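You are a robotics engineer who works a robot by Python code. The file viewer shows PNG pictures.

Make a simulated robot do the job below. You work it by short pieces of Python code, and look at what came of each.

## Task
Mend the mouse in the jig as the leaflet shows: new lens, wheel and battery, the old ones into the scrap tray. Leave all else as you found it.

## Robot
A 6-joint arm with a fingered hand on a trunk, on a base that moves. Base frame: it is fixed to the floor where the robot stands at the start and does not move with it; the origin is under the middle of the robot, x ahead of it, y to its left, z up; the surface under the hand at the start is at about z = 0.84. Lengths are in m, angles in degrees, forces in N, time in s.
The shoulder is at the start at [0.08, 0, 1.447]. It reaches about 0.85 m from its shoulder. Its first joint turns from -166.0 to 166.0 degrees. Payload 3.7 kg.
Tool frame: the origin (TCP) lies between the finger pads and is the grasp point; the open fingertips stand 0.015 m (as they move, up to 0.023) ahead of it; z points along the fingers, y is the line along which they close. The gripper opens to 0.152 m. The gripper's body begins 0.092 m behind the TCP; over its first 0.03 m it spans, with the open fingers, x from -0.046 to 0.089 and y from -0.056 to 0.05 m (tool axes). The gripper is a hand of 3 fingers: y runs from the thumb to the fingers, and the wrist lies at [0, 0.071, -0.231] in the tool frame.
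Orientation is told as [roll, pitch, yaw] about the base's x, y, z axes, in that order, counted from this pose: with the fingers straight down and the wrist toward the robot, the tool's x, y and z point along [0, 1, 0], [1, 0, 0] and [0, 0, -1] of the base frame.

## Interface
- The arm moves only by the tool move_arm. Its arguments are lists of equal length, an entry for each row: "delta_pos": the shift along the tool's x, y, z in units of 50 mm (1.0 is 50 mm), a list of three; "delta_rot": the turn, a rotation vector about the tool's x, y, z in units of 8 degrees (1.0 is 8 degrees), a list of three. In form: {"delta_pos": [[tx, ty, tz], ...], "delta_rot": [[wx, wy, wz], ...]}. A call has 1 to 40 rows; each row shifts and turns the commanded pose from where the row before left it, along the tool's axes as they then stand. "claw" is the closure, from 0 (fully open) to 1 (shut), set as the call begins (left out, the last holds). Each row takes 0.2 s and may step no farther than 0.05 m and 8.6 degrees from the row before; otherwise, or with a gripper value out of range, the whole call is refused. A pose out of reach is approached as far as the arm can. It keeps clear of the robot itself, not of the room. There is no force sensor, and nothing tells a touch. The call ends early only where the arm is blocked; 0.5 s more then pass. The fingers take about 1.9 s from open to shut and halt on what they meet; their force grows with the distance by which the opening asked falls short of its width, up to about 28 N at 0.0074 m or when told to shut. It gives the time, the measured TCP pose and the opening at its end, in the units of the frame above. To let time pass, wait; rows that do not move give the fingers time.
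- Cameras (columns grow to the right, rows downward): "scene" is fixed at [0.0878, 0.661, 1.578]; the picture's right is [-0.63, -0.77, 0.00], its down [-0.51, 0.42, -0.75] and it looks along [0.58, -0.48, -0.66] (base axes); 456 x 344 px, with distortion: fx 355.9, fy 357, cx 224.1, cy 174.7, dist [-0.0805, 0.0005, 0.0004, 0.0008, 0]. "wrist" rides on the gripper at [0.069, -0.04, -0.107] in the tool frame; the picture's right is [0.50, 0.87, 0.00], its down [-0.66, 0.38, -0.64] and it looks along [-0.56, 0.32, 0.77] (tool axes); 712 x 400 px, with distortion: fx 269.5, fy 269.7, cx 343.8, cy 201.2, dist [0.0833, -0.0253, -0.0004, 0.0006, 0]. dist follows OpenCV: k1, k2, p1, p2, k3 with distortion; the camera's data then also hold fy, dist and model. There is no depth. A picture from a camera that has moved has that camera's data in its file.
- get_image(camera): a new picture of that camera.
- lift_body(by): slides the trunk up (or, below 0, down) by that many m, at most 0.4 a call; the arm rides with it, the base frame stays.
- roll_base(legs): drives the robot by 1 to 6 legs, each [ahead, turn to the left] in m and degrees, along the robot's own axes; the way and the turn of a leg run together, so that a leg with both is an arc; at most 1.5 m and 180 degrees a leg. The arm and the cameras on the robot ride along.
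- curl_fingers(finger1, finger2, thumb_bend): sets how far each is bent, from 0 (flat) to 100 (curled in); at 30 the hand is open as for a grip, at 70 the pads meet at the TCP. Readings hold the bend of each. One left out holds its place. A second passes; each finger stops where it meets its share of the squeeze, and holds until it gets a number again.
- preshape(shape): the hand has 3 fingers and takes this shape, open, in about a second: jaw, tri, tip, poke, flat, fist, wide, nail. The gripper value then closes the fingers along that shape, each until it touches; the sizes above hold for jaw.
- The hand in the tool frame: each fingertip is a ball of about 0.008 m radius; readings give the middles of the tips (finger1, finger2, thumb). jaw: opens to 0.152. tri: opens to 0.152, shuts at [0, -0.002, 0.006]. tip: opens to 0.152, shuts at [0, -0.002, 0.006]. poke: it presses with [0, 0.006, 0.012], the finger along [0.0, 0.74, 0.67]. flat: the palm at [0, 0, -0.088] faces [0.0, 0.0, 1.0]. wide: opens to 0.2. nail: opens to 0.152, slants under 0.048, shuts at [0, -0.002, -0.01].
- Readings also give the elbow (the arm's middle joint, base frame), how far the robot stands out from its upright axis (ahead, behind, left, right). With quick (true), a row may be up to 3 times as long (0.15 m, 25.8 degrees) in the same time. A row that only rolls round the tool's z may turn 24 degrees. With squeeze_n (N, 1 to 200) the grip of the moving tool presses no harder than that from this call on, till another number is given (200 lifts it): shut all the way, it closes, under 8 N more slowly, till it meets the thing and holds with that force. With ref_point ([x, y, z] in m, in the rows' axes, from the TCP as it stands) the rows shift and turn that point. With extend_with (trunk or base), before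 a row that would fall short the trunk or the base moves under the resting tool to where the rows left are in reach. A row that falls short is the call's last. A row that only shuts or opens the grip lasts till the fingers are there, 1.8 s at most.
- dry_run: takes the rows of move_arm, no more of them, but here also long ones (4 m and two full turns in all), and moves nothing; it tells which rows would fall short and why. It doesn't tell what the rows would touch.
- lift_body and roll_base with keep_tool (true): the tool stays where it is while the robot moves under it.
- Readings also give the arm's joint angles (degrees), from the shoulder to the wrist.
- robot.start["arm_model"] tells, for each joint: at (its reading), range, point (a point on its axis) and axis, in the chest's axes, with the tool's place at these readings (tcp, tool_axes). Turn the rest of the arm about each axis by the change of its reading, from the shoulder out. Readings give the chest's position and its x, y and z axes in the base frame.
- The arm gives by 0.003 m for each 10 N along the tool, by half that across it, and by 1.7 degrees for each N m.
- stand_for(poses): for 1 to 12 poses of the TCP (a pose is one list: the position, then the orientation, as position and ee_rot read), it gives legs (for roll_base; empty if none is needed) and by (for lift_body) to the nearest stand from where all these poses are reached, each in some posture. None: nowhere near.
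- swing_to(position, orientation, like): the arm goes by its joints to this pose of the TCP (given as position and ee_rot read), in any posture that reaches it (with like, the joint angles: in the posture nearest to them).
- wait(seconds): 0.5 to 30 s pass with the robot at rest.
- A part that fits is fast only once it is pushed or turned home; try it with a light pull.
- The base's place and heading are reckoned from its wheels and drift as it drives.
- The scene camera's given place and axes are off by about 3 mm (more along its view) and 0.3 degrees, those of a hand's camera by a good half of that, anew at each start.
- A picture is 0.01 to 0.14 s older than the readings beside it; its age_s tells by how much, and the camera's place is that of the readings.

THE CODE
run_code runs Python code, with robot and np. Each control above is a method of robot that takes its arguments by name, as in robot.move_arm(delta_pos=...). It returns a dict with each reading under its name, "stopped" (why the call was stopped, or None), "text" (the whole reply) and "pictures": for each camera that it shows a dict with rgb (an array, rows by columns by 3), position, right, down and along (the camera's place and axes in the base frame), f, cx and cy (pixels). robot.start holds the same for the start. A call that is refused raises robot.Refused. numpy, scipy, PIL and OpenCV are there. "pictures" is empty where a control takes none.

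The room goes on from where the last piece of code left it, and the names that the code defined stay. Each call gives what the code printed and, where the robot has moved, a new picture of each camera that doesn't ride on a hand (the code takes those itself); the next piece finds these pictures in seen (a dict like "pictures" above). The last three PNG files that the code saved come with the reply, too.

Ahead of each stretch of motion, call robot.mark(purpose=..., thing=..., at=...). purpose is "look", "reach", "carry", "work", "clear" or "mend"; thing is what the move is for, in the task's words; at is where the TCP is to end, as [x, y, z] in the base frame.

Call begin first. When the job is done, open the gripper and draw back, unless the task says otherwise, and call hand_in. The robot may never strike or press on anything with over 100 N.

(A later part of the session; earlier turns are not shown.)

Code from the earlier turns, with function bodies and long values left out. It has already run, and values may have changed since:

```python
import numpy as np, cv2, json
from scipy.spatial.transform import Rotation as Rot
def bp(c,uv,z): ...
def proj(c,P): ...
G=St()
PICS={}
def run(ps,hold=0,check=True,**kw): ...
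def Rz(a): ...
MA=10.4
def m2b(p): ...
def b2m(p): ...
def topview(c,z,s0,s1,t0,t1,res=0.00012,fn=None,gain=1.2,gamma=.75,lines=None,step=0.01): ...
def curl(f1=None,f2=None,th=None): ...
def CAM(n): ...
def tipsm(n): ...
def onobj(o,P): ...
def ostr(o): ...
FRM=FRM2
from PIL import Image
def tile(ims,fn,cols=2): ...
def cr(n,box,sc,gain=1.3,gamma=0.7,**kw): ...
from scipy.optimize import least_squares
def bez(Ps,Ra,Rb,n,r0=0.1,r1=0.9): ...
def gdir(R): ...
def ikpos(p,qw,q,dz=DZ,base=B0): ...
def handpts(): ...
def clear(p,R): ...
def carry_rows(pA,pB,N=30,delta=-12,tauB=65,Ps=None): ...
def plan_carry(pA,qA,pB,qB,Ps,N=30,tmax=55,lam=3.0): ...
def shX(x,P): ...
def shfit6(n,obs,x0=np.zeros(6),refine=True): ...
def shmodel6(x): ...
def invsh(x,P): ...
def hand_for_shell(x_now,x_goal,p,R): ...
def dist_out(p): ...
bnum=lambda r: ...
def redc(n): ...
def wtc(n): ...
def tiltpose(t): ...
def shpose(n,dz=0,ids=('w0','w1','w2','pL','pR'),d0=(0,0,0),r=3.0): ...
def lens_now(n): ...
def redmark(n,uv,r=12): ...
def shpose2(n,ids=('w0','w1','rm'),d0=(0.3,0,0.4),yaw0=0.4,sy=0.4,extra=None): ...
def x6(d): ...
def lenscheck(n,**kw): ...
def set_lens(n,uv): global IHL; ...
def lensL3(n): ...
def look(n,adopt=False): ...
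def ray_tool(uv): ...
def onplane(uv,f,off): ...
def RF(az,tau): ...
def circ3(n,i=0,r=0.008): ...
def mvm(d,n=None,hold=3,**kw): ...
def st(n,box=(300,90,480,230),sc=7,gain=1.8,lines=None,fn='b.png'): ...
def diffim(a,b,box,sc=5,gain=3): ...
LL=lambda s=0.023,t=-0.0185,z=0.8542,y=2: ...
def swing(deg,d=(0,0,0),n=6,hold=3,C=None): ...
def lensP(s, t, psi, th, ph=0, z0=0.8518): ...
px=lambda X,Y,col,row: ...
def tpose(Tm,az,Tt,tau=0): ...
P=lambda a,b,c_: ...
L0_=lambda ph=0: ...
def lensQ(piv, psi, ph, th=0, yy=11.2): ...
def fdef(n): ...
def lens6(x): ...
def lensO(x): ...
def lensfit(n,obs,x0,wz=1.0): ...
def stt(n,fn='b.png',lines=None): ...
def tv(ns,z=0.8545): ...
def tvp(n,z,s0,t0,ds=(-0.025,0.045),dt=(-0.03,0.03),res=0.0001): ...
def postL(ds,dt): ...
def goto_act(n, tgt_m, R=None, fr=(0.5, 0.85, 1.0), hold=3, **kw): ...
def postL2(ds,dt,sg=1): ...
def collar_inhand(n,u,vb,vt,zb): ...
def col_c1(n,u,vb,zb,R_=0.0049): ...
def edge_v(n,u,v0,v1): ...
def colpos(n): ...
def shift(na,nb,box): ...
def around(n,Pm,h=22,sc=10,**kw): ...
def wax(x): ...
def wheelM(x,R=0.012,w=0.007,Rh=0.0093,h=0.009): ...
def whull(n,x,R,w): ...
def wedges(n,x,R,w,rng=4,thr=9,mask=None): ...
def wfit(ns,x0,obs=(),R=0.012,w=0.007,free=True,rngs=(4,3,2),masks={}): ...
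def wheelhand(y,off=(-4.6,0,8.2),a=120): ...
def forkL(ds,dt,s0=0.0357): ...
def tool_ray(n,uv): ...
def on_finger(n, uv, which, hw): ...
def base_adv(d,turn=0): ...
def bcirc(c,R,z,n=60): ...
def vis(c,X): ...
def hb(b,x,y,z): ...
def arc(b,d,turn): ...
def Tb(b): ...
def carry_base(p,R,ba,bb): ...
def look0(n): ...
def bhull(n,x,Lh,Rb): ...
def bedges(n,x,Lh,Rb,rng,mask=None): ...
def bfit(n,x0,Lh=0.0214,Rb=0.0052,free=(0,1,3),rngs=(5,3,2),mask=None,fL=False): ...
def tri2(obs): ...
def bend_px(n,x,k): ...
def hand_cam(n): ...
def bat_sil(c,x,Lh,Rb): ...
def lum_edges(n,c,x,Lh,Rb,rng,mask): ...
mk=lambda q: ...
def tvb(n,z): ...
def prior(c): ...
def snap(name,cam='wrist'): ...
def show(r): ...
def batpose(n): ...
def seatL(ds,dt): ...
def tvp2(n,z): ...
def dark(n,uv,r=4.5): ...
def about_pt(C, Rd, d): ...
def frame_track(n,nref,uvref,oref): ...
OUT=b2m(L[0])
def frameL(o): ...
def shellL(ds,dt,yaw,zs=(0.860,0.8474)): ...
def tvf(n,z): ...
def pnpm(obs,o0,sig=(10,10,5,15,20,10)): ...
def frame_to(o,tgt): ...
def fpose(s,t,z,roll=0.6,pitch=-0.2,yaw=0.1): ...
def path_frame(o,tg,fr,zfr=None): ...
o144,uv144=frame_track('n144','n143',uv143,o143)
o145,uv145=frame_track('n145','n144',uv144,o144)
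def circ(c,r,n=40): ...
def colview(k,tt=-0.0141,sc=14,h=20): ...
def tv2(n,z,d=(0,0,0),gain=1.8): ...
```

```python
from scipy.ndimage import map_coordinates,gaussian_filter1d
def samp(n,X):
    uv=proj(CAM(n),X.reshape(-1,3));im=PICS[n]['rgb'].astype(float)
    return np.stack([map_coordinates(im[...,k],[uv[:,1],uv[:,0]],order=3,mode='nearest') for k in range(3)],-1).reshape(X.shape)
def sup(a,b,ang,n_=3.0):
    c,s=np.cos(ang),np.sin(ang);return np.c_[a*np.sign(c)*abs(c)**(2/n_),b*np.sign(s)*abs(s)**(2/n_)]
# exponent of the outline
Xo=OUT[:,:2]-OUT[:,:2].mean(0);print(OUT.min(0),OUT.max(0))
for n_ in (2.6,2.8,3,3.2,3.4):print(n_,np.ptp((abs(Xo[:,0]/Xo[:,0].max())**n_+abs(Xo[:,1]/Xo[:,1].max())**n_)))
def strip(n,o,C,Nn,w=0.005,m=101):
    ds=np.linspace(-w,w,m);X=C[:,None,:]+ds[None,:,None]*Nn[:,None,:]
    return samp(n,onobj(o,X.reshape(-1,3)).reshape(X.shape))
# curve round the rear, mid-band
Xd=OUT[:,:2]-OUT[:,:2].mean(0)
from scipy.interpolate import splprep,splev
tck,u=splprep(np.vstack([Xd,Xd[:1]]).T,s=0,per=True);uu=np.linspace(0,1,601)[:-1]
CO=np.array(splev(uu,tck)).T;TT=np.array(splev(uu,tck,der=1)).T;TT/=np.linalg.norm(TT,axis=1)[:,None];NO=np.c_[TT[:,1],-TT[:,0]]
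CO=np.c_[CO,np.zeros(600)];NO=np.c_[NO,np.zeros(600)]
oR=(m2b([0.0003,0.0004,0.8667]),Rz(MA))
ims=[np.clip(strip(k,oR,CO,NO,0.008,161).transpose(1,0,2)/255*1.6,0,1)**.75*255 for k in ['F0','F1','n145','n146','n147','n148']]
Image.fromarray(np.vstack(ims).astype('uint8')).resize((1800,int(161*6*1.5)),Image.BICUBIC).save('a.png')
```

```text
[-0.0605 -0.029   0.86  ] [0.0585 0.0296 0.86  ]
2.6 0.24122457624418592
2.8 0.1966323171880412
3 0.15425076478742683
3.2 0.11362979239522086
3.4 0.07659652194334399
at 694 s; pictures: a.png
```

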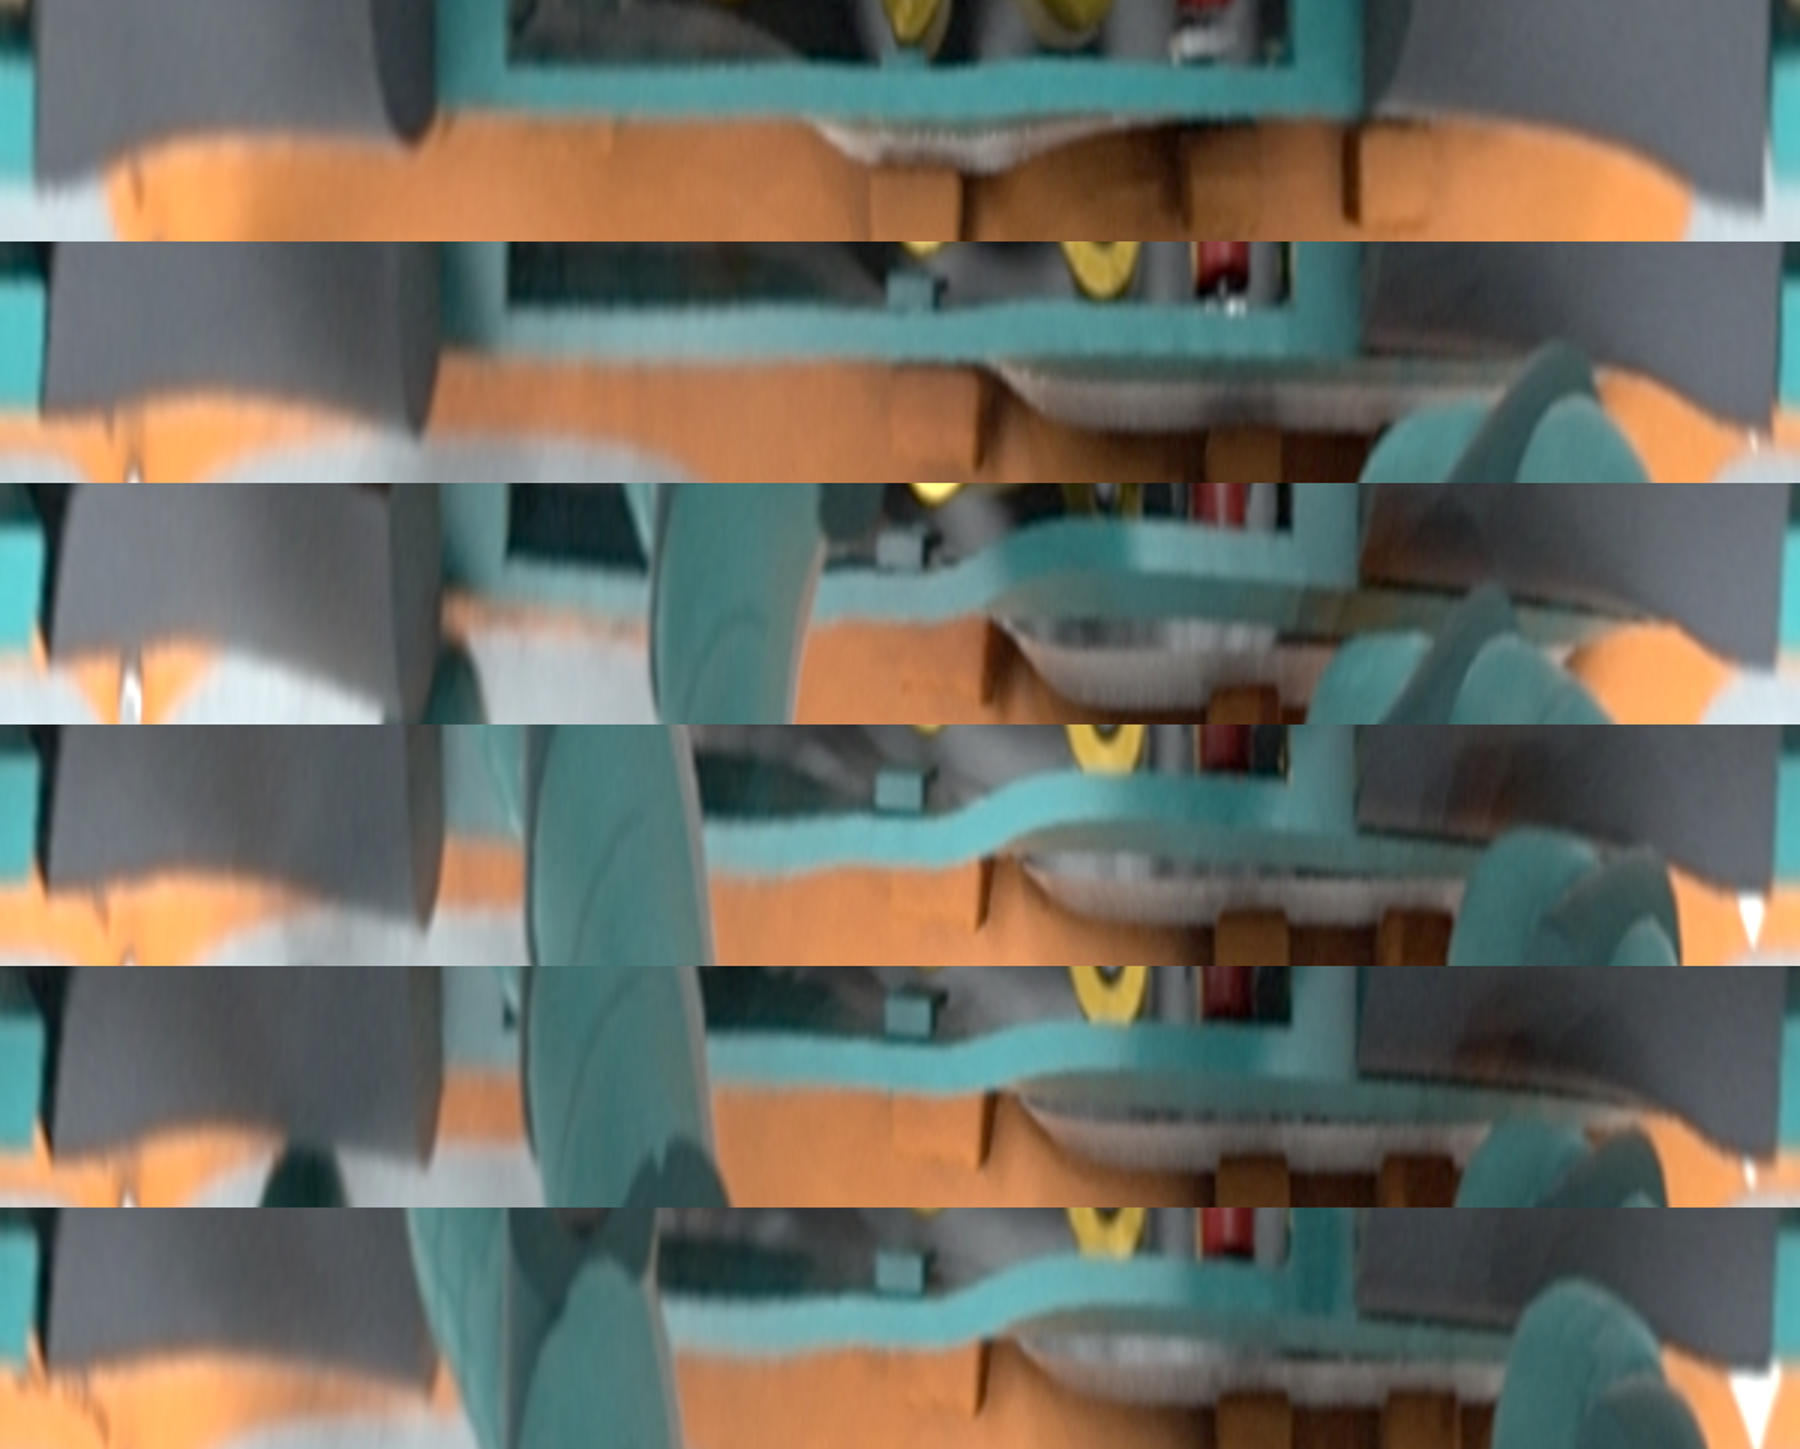

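```python
def teal_edges(n,o,C,Nn,w=0.0015,sign=1,ch=None):
    m=61;S=strip(n,o,C,Nn,w,m);g=S[...,1]-S[...,0] if ch is None else S[...,ch]
    dg=gaussian_filter1d(g,4,axis=1,order=1,mode='nearest')*sign;ds=np.linspace(-w,w,m)
    wgt=np.clip(dg-0.5*dg.max(1,keepdims=True),0,None)
    return (wgt*ds).sum(1)/(wgt.sum(1)+1e-9),dg.max(1)
Iin=np.arange(178,426,3);Iout=np.r_[np.arange(152,325,3),np.arange(350,450,3)]
Ci=CO[Iin]-NO[Iin]*0.0035;Co=CO[Iout]-NO[Iout]*0.0002
for it in range(2):
    e,_=teal_edges('F1',oR,Ci,NO[Iin]);Ci=Ci+NO[Iin]*e[:,None]
    e,_=teal_edges('F1',oR,Co,NO[Iout],sign=-1);Co=Co+NO[Iout]*e[:,None]
Cp=np.c_[np.full(15,-0.0104),np.linspace(-0.022,0.022,15),np.zeros(15)];Np=np.tile([1.,0,0],(15,1))
e,_=teal_edges('F1',oR,Cp,Np);Cp=Cp+Np*e[:,None];print((Cp[:,0]*1e3).round(2))
# nose block: top face, 4 edges
def zn(s):return 0.0034+(s-0.0508)*(0.0021-0.0034)/(0.0603-0.0508)
Cn=np.array([[0.0508,t,zn(.0508)] for t in(-.003,0,.003)]+[[0.0603,t,zn(.0603)] for t in(-.003,0,.003)]+[[s,0.0053,zn(s)] for s in(.053,.0555,.058)]+[[s,-0.0052,zn(s)] for s in(.053,.0555,.058)])
Nn_=np.array([[1.,0,0]]*3+[[-1.,0,0]]*3+[[0,-1.,0]]*3+[[0,1.,0]]*3)
e,_=teal_edges('F1',oR,Cn,Nn_);Cn=Cn+Nn_*e[:,None];print((e*1e3).round(2))
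EC=np.vstack([Ci,Co,Cp,Cn]);EN=np.vstack([NO[Iin],-NO[Iout],Np,Nn_]);EI=np.r_[Iin,Iout,np.full(15,-1),np.full(12,-2)]
def edgefit(n,o0,use,sig=(3,3,3,5,5,3),its=4,show_=True):
    c=CAM(n);o=o0;C=EC[use];N_=EN[use]
    for it in range(its):
        e,st=teal_edges(n,o,C,N_,w=0.0018 if it<2 else 0.0012)
        uv=proj(c,onobj(o,C+N_*e[:,None]));T_=np.cross(N_,[0,0,1.]);tv=proj(c,onobj(o,C+T_*1e-3))-proj(c,onobj(o,C));nv=np.c_[tv[:,1],-tv[:,0]]/np.linalg.norm(tv,axis=1)[:,None]
        def un(x): return o0[0]+o0[1]@(x[:3]*1e-3),o0[1]@Rot.from_rotvec(np.radians(x[3:])).as_matrix()
        f=lambda x:np.r_[((proj(c,onobj(un(x),C))-uv)*nv).sum(1)/0.3*(st>0.25),x/np.array(sig)]
        s_=least_squares(f,np.zeros(6),loss='cauchy',f_scale=1.5);o=un(s_.x)
    if show_:print(n,'edge fit',(b2m(o[0])*1e3).round(2),ostr(o)[1],'med',np.median(abs(s_.fun[:-6])*.3).round(2),'sd',np.sqrt(np.diag(np.linalg.inv(s_.jac.T@s_.jac))).round(2))
    return o
def vis(lo,hi,tp): return ~((EI>lo)&(EI<hi))&~((EI==-1)&(EC[:,1]>tp[0])&(EC[:,1]<tp[1]))
e0=edgefit('F0',oR,vis(0,0,(1,1)));e1=edgefit('F1',oR,vis(0,0,(1,1)))
e2=edgefit('F2',oR,vis(205,290,(1,1)))
E={}
for k,u_,o0 in [('n144',vis(200,275,(1,1)),o144),('n145',vis(210,280,(1,1)),o145),('n146',vis(0,242,(-0.007,1)),o145),('n147',vis(0,242,(-0.012,1)),fpose(-0.3,-0.4,868.4,-2,-0.5,-0.5)),('n148',vis(0,226,(-0.003,1)),o145)]:
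    E[k]=edgefit(k,o0,u_)
```

```text
[ -9.88  -9.94 -10.16 -10.2  -10.29 -10.27 -10.33  -9.99 -10.14 -10.39 -10.3  -10.15 -10.01 -10.18 -10.3 ]
[ 0.2   0.31  0.25 -0.16 -0.26 -0.3  -0.22 -0.44 -0.26  0.29  0.3   0.21]
F0 edge fit [  0.53   0.34 866.22] [ 0.3  -0.32 -0.35] med 0.18 sd [0.05 0.04 0.14 0.3  0.13 0.07]
F1 edge fit [  0.3    0.41 866.7 ] [-0.01 -0.02  0.01] med 0.01 sd [0.02 0.05 0.1  0.13 0.11 0.07]
F2 edge fit [  0.21   0.52 866.47] [ 0.35 -0.42 -0.06] med 0.17 sd [0.04 0.06 0.11 0.15 0.15 0.09]
n144 edge fit [  0.6   -0.47 869.04] [-5.06 -0.06  1.06] med 0.14 sd [0.04 0.11 0.16 0.18 0.19 0.16]
n145 edge fit [ -0.39  -0.25 868.82] [-2.92  1.37 -0.86] med 0.22 sd [0.04 0.1  0.14 0.14 0.19 0.17]
n146 edge fit [ -0.77   0.31 868.2 ] [-0.8   0.48 -1.34] med 0.2 sd [0.05 0.09 0.13 0.29 0.18 0.11]
n147 edge fit [ -0.12  -0.08 868.02] [-1.88 -0.97 -1.07] med 0.18 sd [0.06 0.09 0.11 0.25 0.19 0.12]
n148 edge fit [ -0.51   0.03 868.49] [-1.59  1.08 -1.05] med 0.14 sd [0.06 0.09 0.15 0.26 0.23 0.12]
at 694 s; pictures: none, as the robot has not moved
```

```python
tg=m2b([-0.0087,-0.021,0.8835])
T1=tipsm('n148')[0]
dp=tg-m2b(T1)
robot.mark(purpose='mend',thing='frame',at=[float(x) for x in G.p+dp])
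r=curl(69,33,50)
print(np.array(r['fingertips'])*1e3)
r=run(bez([G.p,G.p+dp*[1,1,0],G.p+dp],G.R,G.R,5),hold=3)
look('n149')
print(tipsm('n149')*1e3)
Image.fromarray(cr('n149',(200,90,470,320),5)).save('a.png')
```

```text
t 695.6 m [  0.7  -2.3 905.4] rot [  4.1  -2.2 119.3] w 0.0375 q [66.2, -4.8, 0.0, 109.9, -16.6, -70.7, -160.1] chest 1.4487 stopped None
  err mm (s,t,z) [ 0.3  0.5 -1.1] deg [-0.1  -0.35 -0.08] tips r [ 9.9 78.3 46.7] z [6.2 6.1 5.4] bend [69.0, 33.0, 49.0]
[(69.0, np.float64(0.0099), 0.0062), (33.0, np.float64(0.0783), 0.0061), (49.0, np.float64(0.0467), 0.0054)]
[[  8.6   5.    6.2]
 [-68.2  38.4   6.1]
 [  0.1 -46.7   5.4]]
t 697.2 m [  1.9 -21.7 891. ] rot [  4.1  -2.2 119.3] w 0.0375 q [69.0, -2.8, 0.0, 104.3, -15.2, -66.5, -161.9] chest 1.4487 stopped None
  err mm (s,t,z) [0.6 1.  0.4] deg [-0.1  -0.35 -0.08] tips r [ 9.9 78.3 46.7] z [6.2 6.1 5.4] bend [69.0, 33.0, 49.0]
n149 {'jFL': array([ 0.7, -0.5]), 'jRR': array([ 0.7, -1.1])}
 located n149 corr [ 0.4  0.2  0.2  0.1 -0.1 -0.9] cost 1.2 mouse frame [ 0.0013 -0.0215  0.8896] rot [  4.05  -2.25 119.27] off G [-0.3  1.2 -1. ]
[[ -9.1262 -21.3245 884.2341]
 [ 41.2825  45.4336 880.2198]
 [ 23.584  -62.2204 882.4033]]
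at 697 s; pictures: scene, a.png
```

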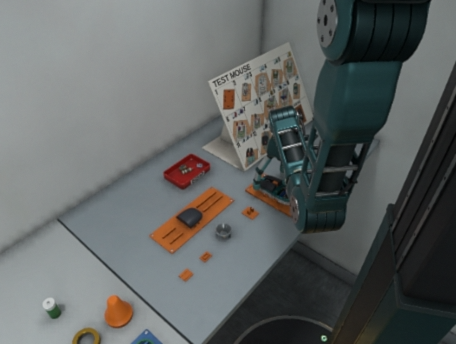

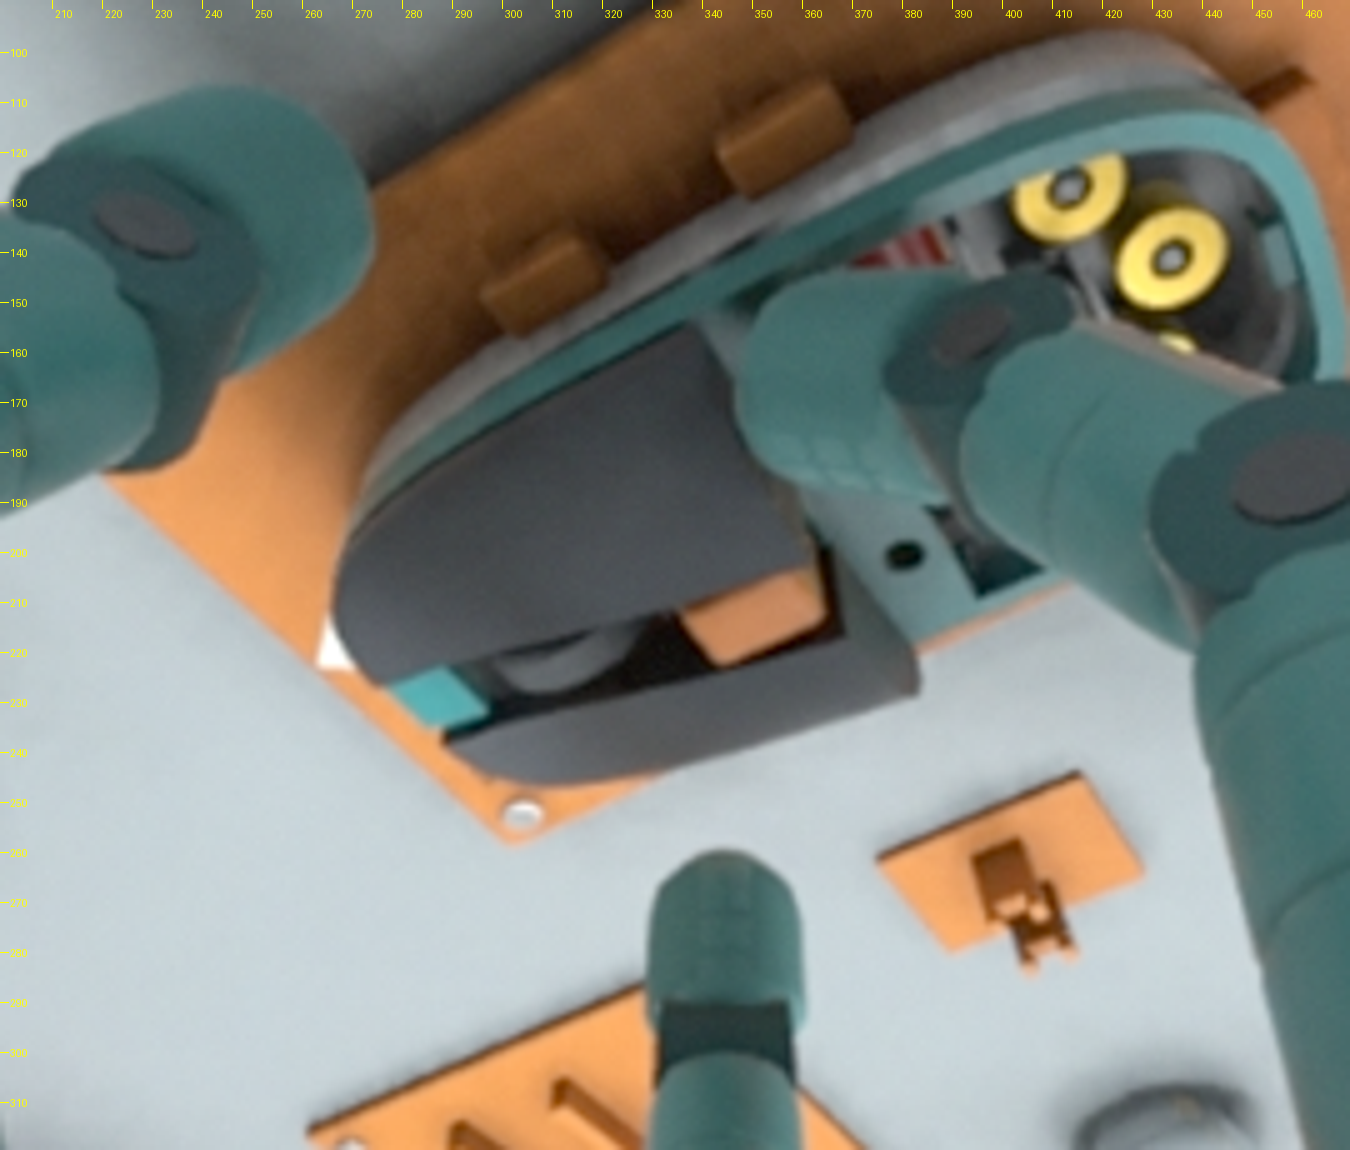

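```python
robot.mark(purpose='work',thing='frame',at=[float(x) for x in P(0.4,0,-8)])
r=run([(P(0.4,0,-2.5),G.R),(P(0.4,0,-4.5),G.R),(P(0.4,0,-6.3),G.R),(P(0.4,0,-8),G.R)],hold=3)
look('n150')
print(tipsm('n150')*1e3)
Image.fromarray(cr('n150',(200,90,470,320),5)).save('a.png')
for k,o0 in (('n149',E['n148']),('n150',E['n147'])):
    E[k]=edgefit(k,o0,vis(0,262,(-1,0.013))&~((EI>405)&(EI<450))|((EI>150)&(EI<190)))
    shpose2(k,ids=('w0','w1'),d0=(-0.4,-0.6,-0.4),yaw0=-0.2,sy=0.3)
```

```text
t 698.8 m [  0.9 -21.8 882.5] rot [  4.1  -2.2 119.3] w 0.0371 q [69.0, -2.7, 0.0, 102.7, -15.5, -65.1, -161.4] chest 1.4488 stopped None
  err mm (s,t,z) [-0.8  0.9 -0.1] deg [-0.1  -0.35 -0.08] tips r [ 9.1 78.3 46.7] z [7.5 6.1 5.4] bend [69.0, 33.0, 49.0]
n150 {'jRL': array([ 1.8, -1.8]), 'jRR': array([ 2.3, -3.1])}
 located n150 corr [ 1.1  0.8  0.1  0.3 -0.1 -0.5] cost 4.4 mouse frame [ 0.002  -0.0217  0.8825] rot [  4.08  -2.21 119.31] off G [ 0.1  1.  -0.1]
[[ -7.717  -21.4557 875.7875]
 [ 41.9136  45.2012 873.0831]
 [ 24.282  -62.4622 875.347 ]]
n149 edge fit [ -0.09  -0.48 869.3 ] [-3.22  2.35  0.11] med 0.16 sd [0.08 0.14 0.17 0.18 0.23 0.2 ]
n149 shell [-0.29 -0.74 -0.29] res [[-0.1, 0.1], [0.1, -0.1]]
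n150 edge fit [  0.02  -0.83 867.7 ] [0.97 0.77 1.02] med 0.21 sd [0.09 0.13 0.16 0.21 0.23 0.2 ]
n150 shell [-0.3  -0.74 -0.13] res [[0.0, -0.2], [-0.0, 0.2]]
at 699 s; pictures: scene, a.png
```

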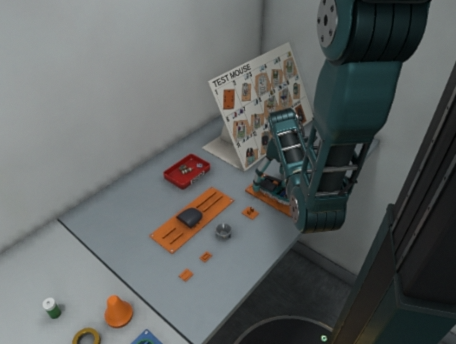

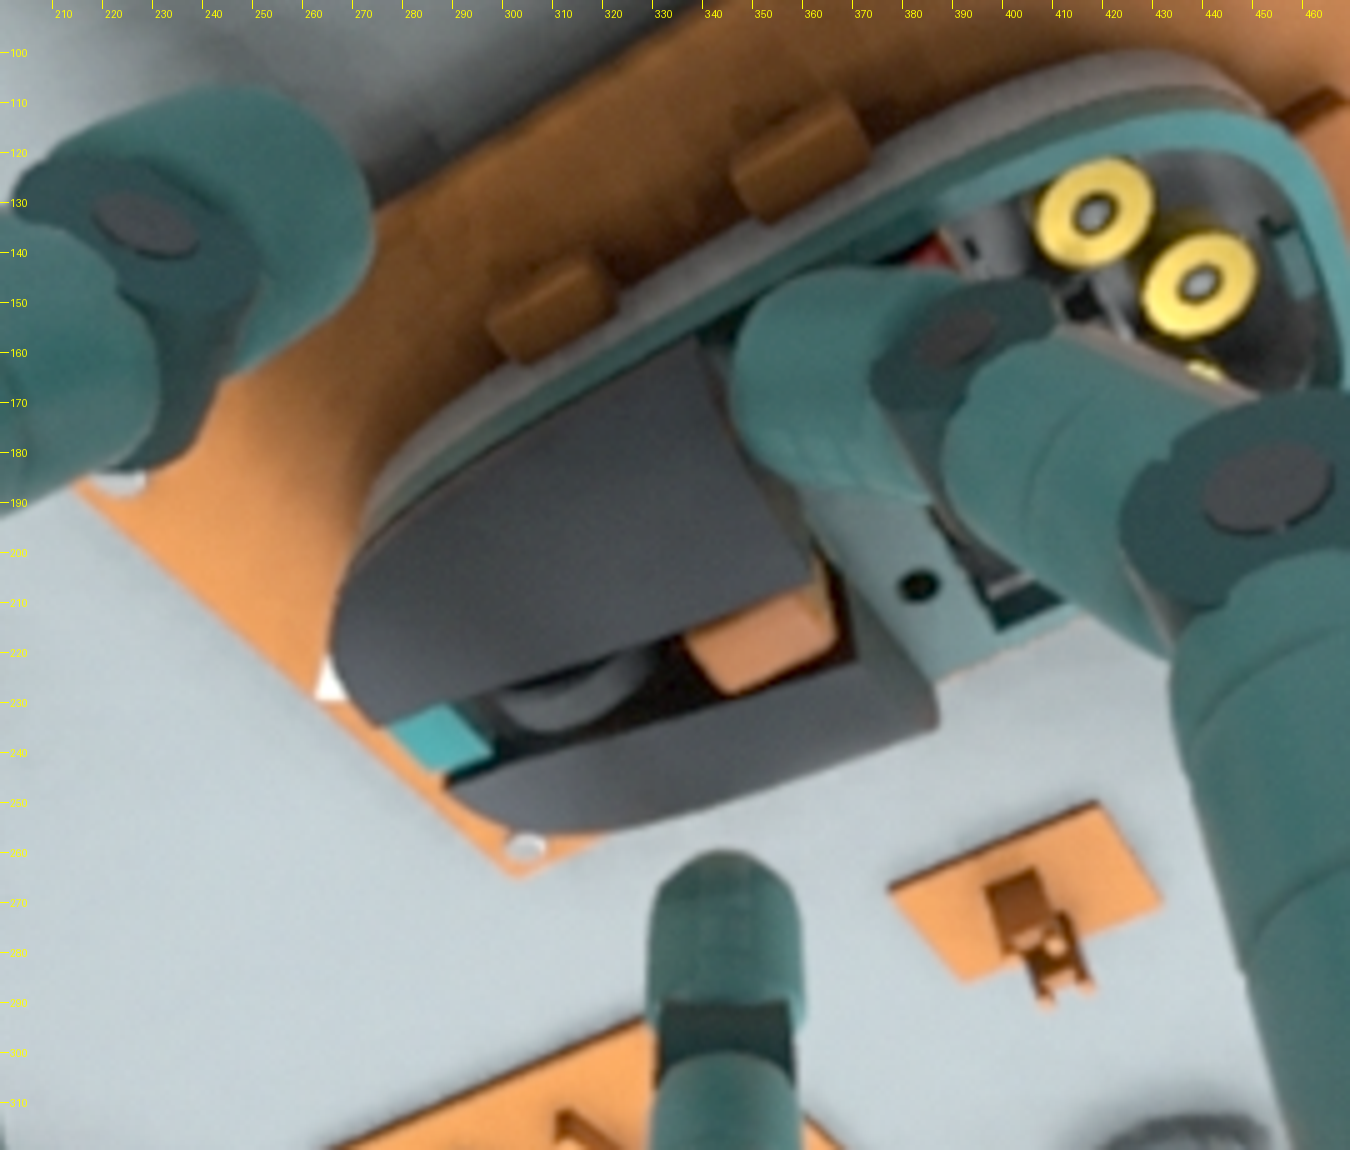

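```python
def hgt(n,uv,tt):
    c=CAM(n);zs=np.array([0.864,0.872]);X=np.array([b2m(bp(c,[uv],z)[0]) for z in zs]);k=(tt-X[0,1])/(X[1,1]-X[0,1]);return ((X[0]+k*(X[1]-X[0]))*1e3).round(2)
print('F1',hgt('F1',dark('F1',proj(CAM('F1'),onobj(oR,[FRM['hL']]))[0],3.8),0.0144))
for k,u in (('n145',(330,206)),('n149',(380.5,200.5)),('n150',(383.5,206.5))):
    print(k,hgt(k,dark(k,u,3.5),0.014-0.0007))
tile([tv2('F1',0.8667),tv2('n149',0.8667),tv2('n150',0.8667)],'b.png',cols=3)
```

```text
F1 [ -4.49  14.4  866.88]
n145 [ -5.26  13.3  868.8 ]
n149 [ -5.04  13.3  869.  ]
n150 [ -4.93  13.3  867.91]
at 699 s; pictures: b.png
```

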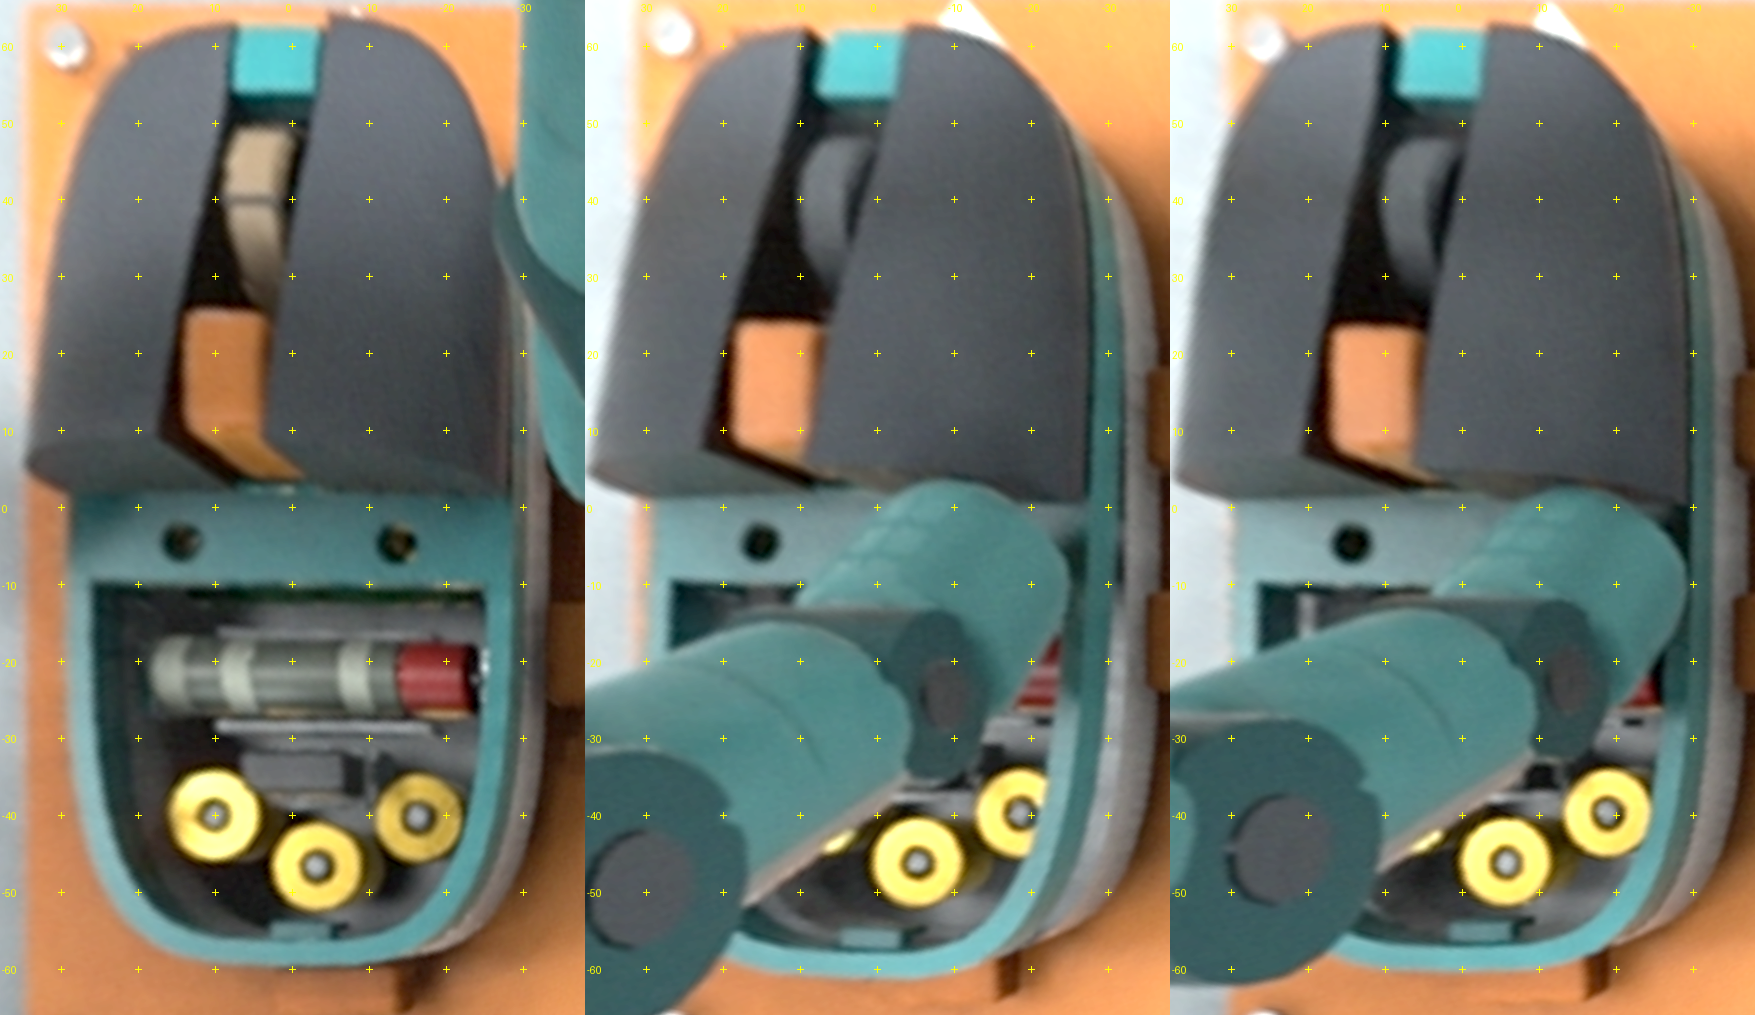

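```python
r=run([(P(0,0,-1.5),G.R),(P(0,0,-3),G.R),(P(0,0,-4),G.R)],hold=3)
look('n151');print(tipsm('n151')*1e3)
robot.mark(purpose='reach',thing='frame',at=[float(x) for x in P(-0.7,22,11)])
r=run([(P(0,0,4),G.R),(P(-0.3,1,9),G.R),(P(-0.7,8,12),G.R),(P(-0.7,17,12),G.R),(P(-0.7,22,11),G.R)],hold=3)
look('n152');print(tipsm('n152')*1e3)
E['n151']=edgefit('n151',E['n150'],vis(0,262,(-1,0.013))&~((EI>405)&(EI<450))|((EI>150)&(EI<190)))
E['n152']=edgefit('n152',E['n150'],vis(0,242,(-0.012,1)))
tile([tv2('n151',0.8667),tv2('n152',0.8667),tv2('n146',0.8667)],'b.png',cols=3)
```

```text
t 700.4 m [  0.2 -21.3 881.3] rot [  4.3  -2.1 119.3] w 0.0359 q [69.0, -2.7, 0.0, 102.3, -15.6, -64.7, -161.3] chest 1.4468 stopped None
  err mm (s,t,z) [-1.5  1.4  2.7] deg [-0.29 -0.22 -0.07] tips r [ 8.  78.3 46.7] z [4.9 6.1 5.4] bend [70.0, 33.0, 49.0]
n151 {'jRL': array([ 0.3, -0.9]), 'jRR': array([ 0.3, -1. ])}
 located n151 corr [ 0.3  0.2  0.3  0.3  0.2 -0.4] cost 1.0 mouse frame [ 0.0006 -0.0214  0.8809] rot [  4.23  -2.13 119.34] off G [-1.3  1.1  2.3]
[[ -7.7951 -21.1919 876.6917]
 [ 40.5029  45.5573 871.2346]
 [ 22.9381 -62.11   873.8083]]
t 702.1 m [  0.7   0.1 888.6] rot [  4.2  -2.3 119.3] w 0.0373 q [65.7, -5.3, 0.0, 106.6, -17.2, -67.3, -158.4] chest 1.4473 stopped None
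  err mm (s,t,z) [-0.3  0.9 -1. ] deg [-0.06 -0.21 -0.07] tips r [10.3 78.3 46.7] z [6.8 6.1 5.4] bend [69.0, 33.0, 49.0]
n152 {'jFL': array([ 0. , -1.2]), 'jRL': array([ 0.6, -1.6]), 'r1': array([-0.2, -0.7])}
 located n152 corr [ 0.4  0.8  0.2  0.2 -0.2  0.2] cost 3.2 mouse frame [0.0008 0.0001 0.8887] rot [  4.07  -2.21 119.31] off G [-0.4  0.7 -0.9]
[[-10.0663  -0.1467 882.7813]
 [ 40.7367  66.9719 879.2913]
 [ 23.1024 -40.691  881.552 ]]
n151 edge fit [  0.37  -0.2  866.48] [-0.28  0.64  1.32] med 0.18 sd [0.07 0.12 0.15 0.19 0.23 0.2 ]
n152 edge fit [ -0.98   0.06 866.2 ] [ 1.56 -1.1  -0.19] med 0.16 sd [0.06 0.09 0.12 0.32 0.2  0.11]
at 702 s; pictures: scene, b.png
```

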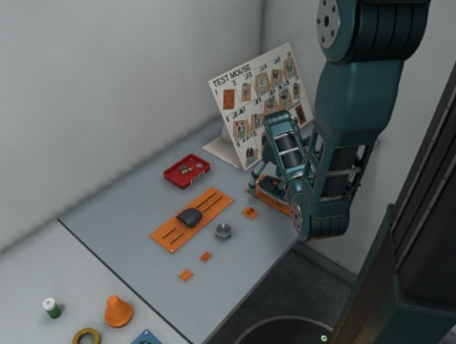

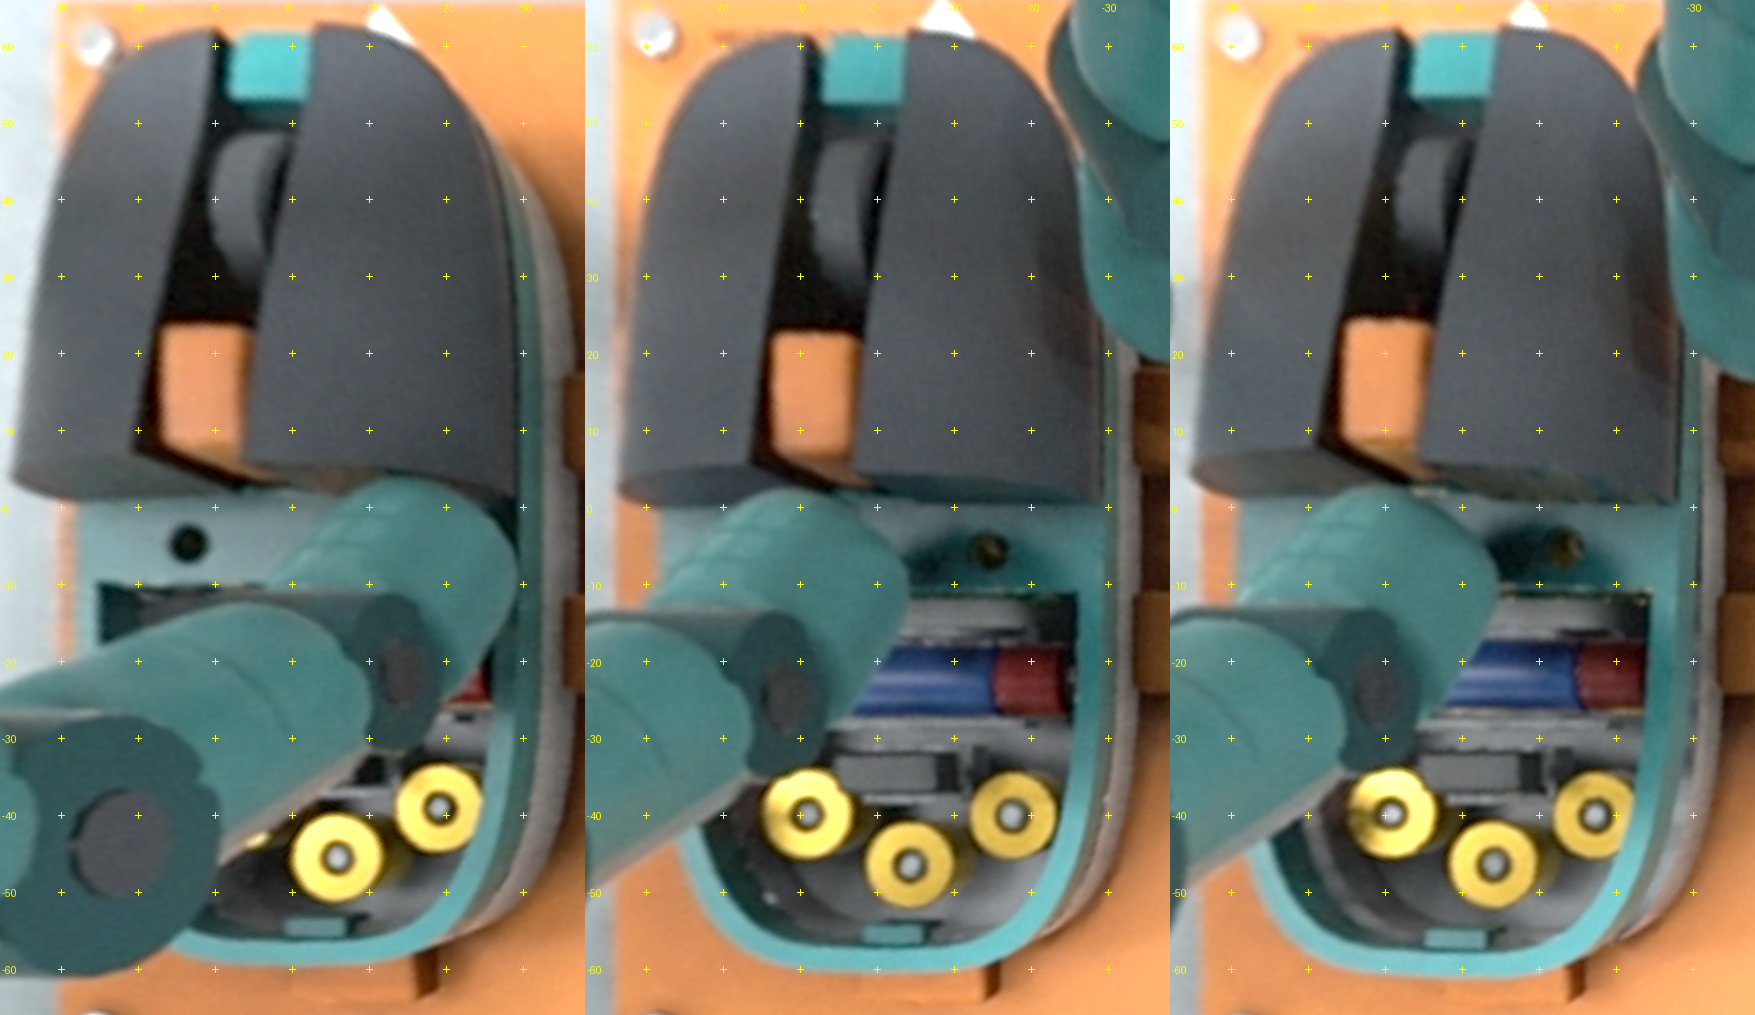

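```python
robot.mark(purpose='work',thing='frame',at=[float(x) for x in P(1,0,-11)])
r=run([(P(0.8,0,-3),G.R),(P(1,0,-6),G.R),(P(1,0,-8),G.R),(P(1,0,-9.7),G.R),(P(1,0,-11),G.R)],hold=3)
look('n153');print(tipsm('n153')*1e3)
E['n153']=edgefit('n153',E['n152'],vis(0,242,(-0.012,1)))
shpose2('n153',ids=('w0','w1','w2'),d0=(-0.4,-0.6,-0.4),yaw0=-0.2,sy=0.5)
Image.fromarray(cr('n153',(200,70,470,290),5)).save('a.png')
```

```text
t 704.2 m [  1.7   0.7 881.7] rot [  4.1  -2.1 119.3] w 0.0371 q [65.5, -5.0, 0.0, 104.9, -17.7, -65.9, -157.7] chest 1.4471 stopped None
  err mm (s,t,z) [-0.3  1.4  3.1] deg [-0.19 -0.4  -0.08] tips r [ 9.3 78.3 46.7] z [5.9 6.1 5.4] bend [69.0, 33.0, 49.0]
n153 {'jFL': array([ 0.6, -0.7]), 'jRL': array([-0.2, -0.6]), 'r1': array([ 0.3, -0.6])}
 located n153 corr [ 0.2 -0.   0.5  0.1  0.  -0.4] cost 1.4 mouse frame [0.002  0.0003 0.8818] rot [  4.08  -2.06 119.29] off G [-0.2  1.   3.2]
[[ -7.7311   0.4131 876.6864]
 [ 41.9745  67.1371 872.2777]
 [ 24.2991 -40.514  874.7731]]
n153 edge fit [ -0.72   0.07 866.03] [ 1.1  -0.87 -0.04] med 0.19 sd [0.09 0.11 0.14 0.36 0.26 0.15]
n153 shell [-0.35 -0.72 -0.05] res [[-0.1, -0.1], [0.4, -0.1], [-0.1, 0.2]]
at 704 s; pictures: scene, a.png
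```

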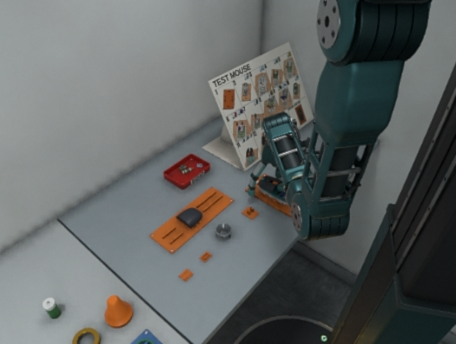

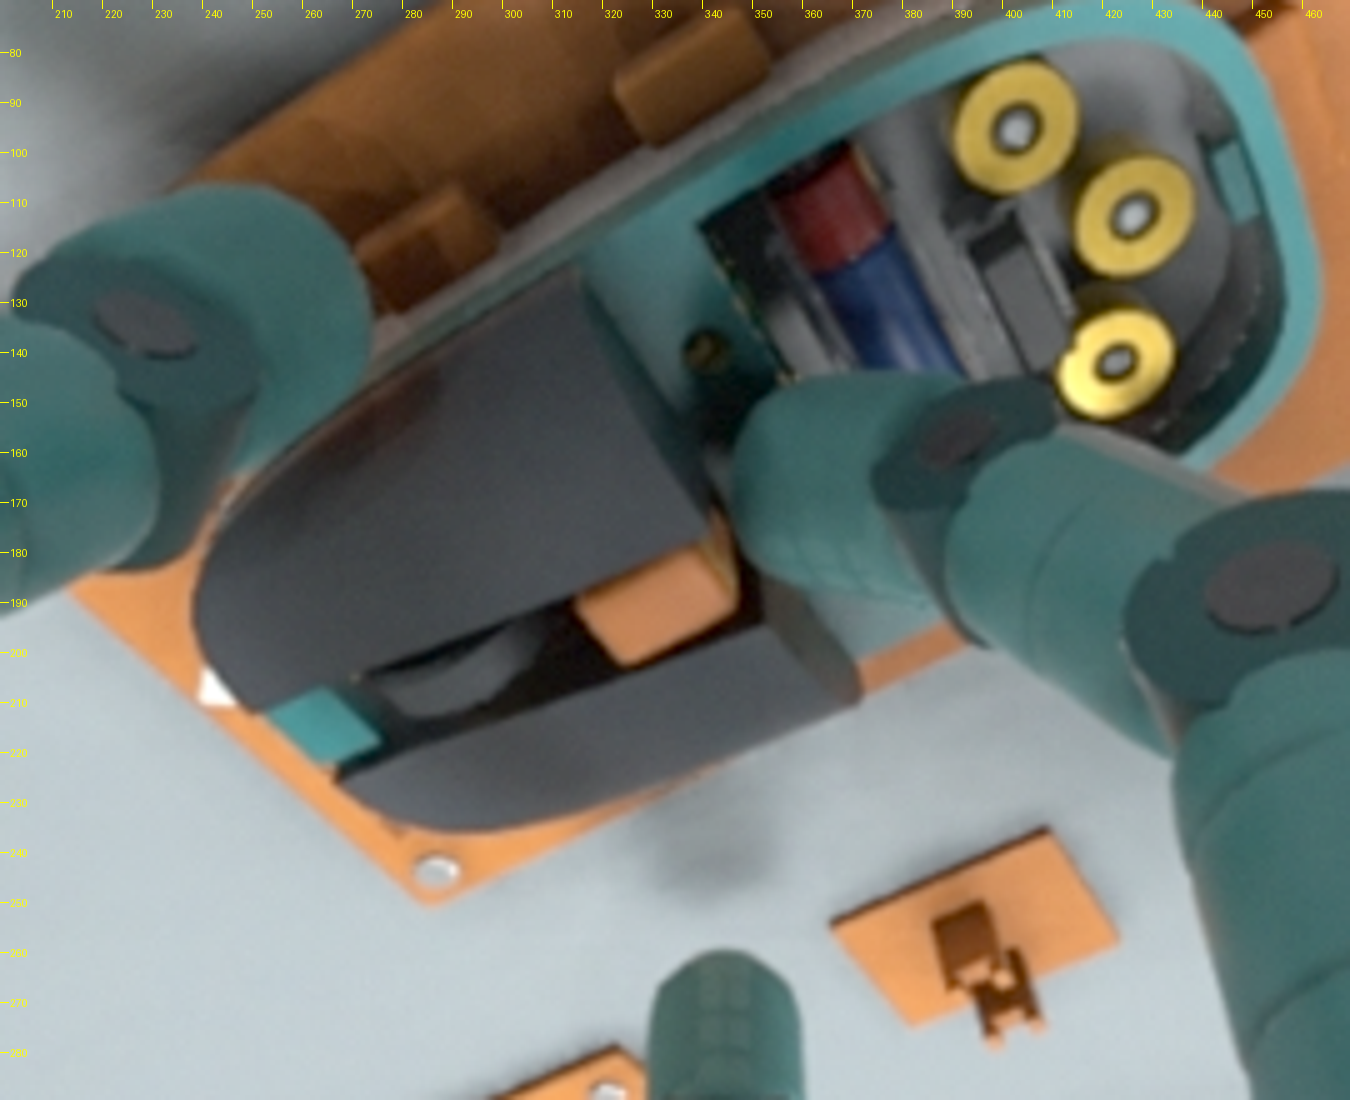

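```python
robot.mark(purpose='work',thing='left button',at=[float(x) for x in P(17,13.5,15)])
r=run([(P(-0.5,0,6),G.R),(P(-0.5,1,16),G.R),(P(2,4,24.5),G.R),(P(9,9,27),G.R),(P(15,12.5,26),G.R),(P(17,13.5,22.5),G.R),(P(17,13.5,19),G.R),(P(17,13.5,16.5),G.R),(P(17,13.5,15),G.R)],hold=3)
look('n154');print(tipsm('n154')*1e3)
Image.fromarray(cr('n154',(220,50,490,270),5)).save('a.png')
tile([tv2('F1',0.8667),tv2('n153',0.8667),tv2('n154',0.8667)],'b.png',cols=3)
```

```text
t 707.1 m [ 19.9  13.6 895. ] rot [  4.   -1.9 119.3] w 0.0371 q [60.9, -3.9, 0.0, 106.7, -19.9, -70.0, -154.2] chest 1.447 stopped None
  err mm (s,t,z) [0.9 0.9 1.4] deg [-0.31 -0.58 -0.08] tips r [10.3 78.3 46.7] z [6.2 6.1 5.4] bend [69.0, 33.0, 49.0]
n154 {'jFR': array([ 0.3, -1.5]), 'jFL': array([ 0.5, -0.7]), 'jRL': array([ 0.3, -1. ]), 'r1': array([ 0.1, -0.3])}
 located n154 corr [ 0.4  0.4  0.3 -0.6  0.2  0.5] cost 3.5 mouse frame [0.0198 0.0133 0.8956] rot [  4.07  -1.95 119.34] off G [0.7 0.7 2. ]
[[  9.0728  13.2232 890.2664]
 [ 59.7647  80.2136 886.0205]
 [ 42.1792 -27.4484 888.6748]]
at 707 s; pictures: scene, a.png, b.png
```

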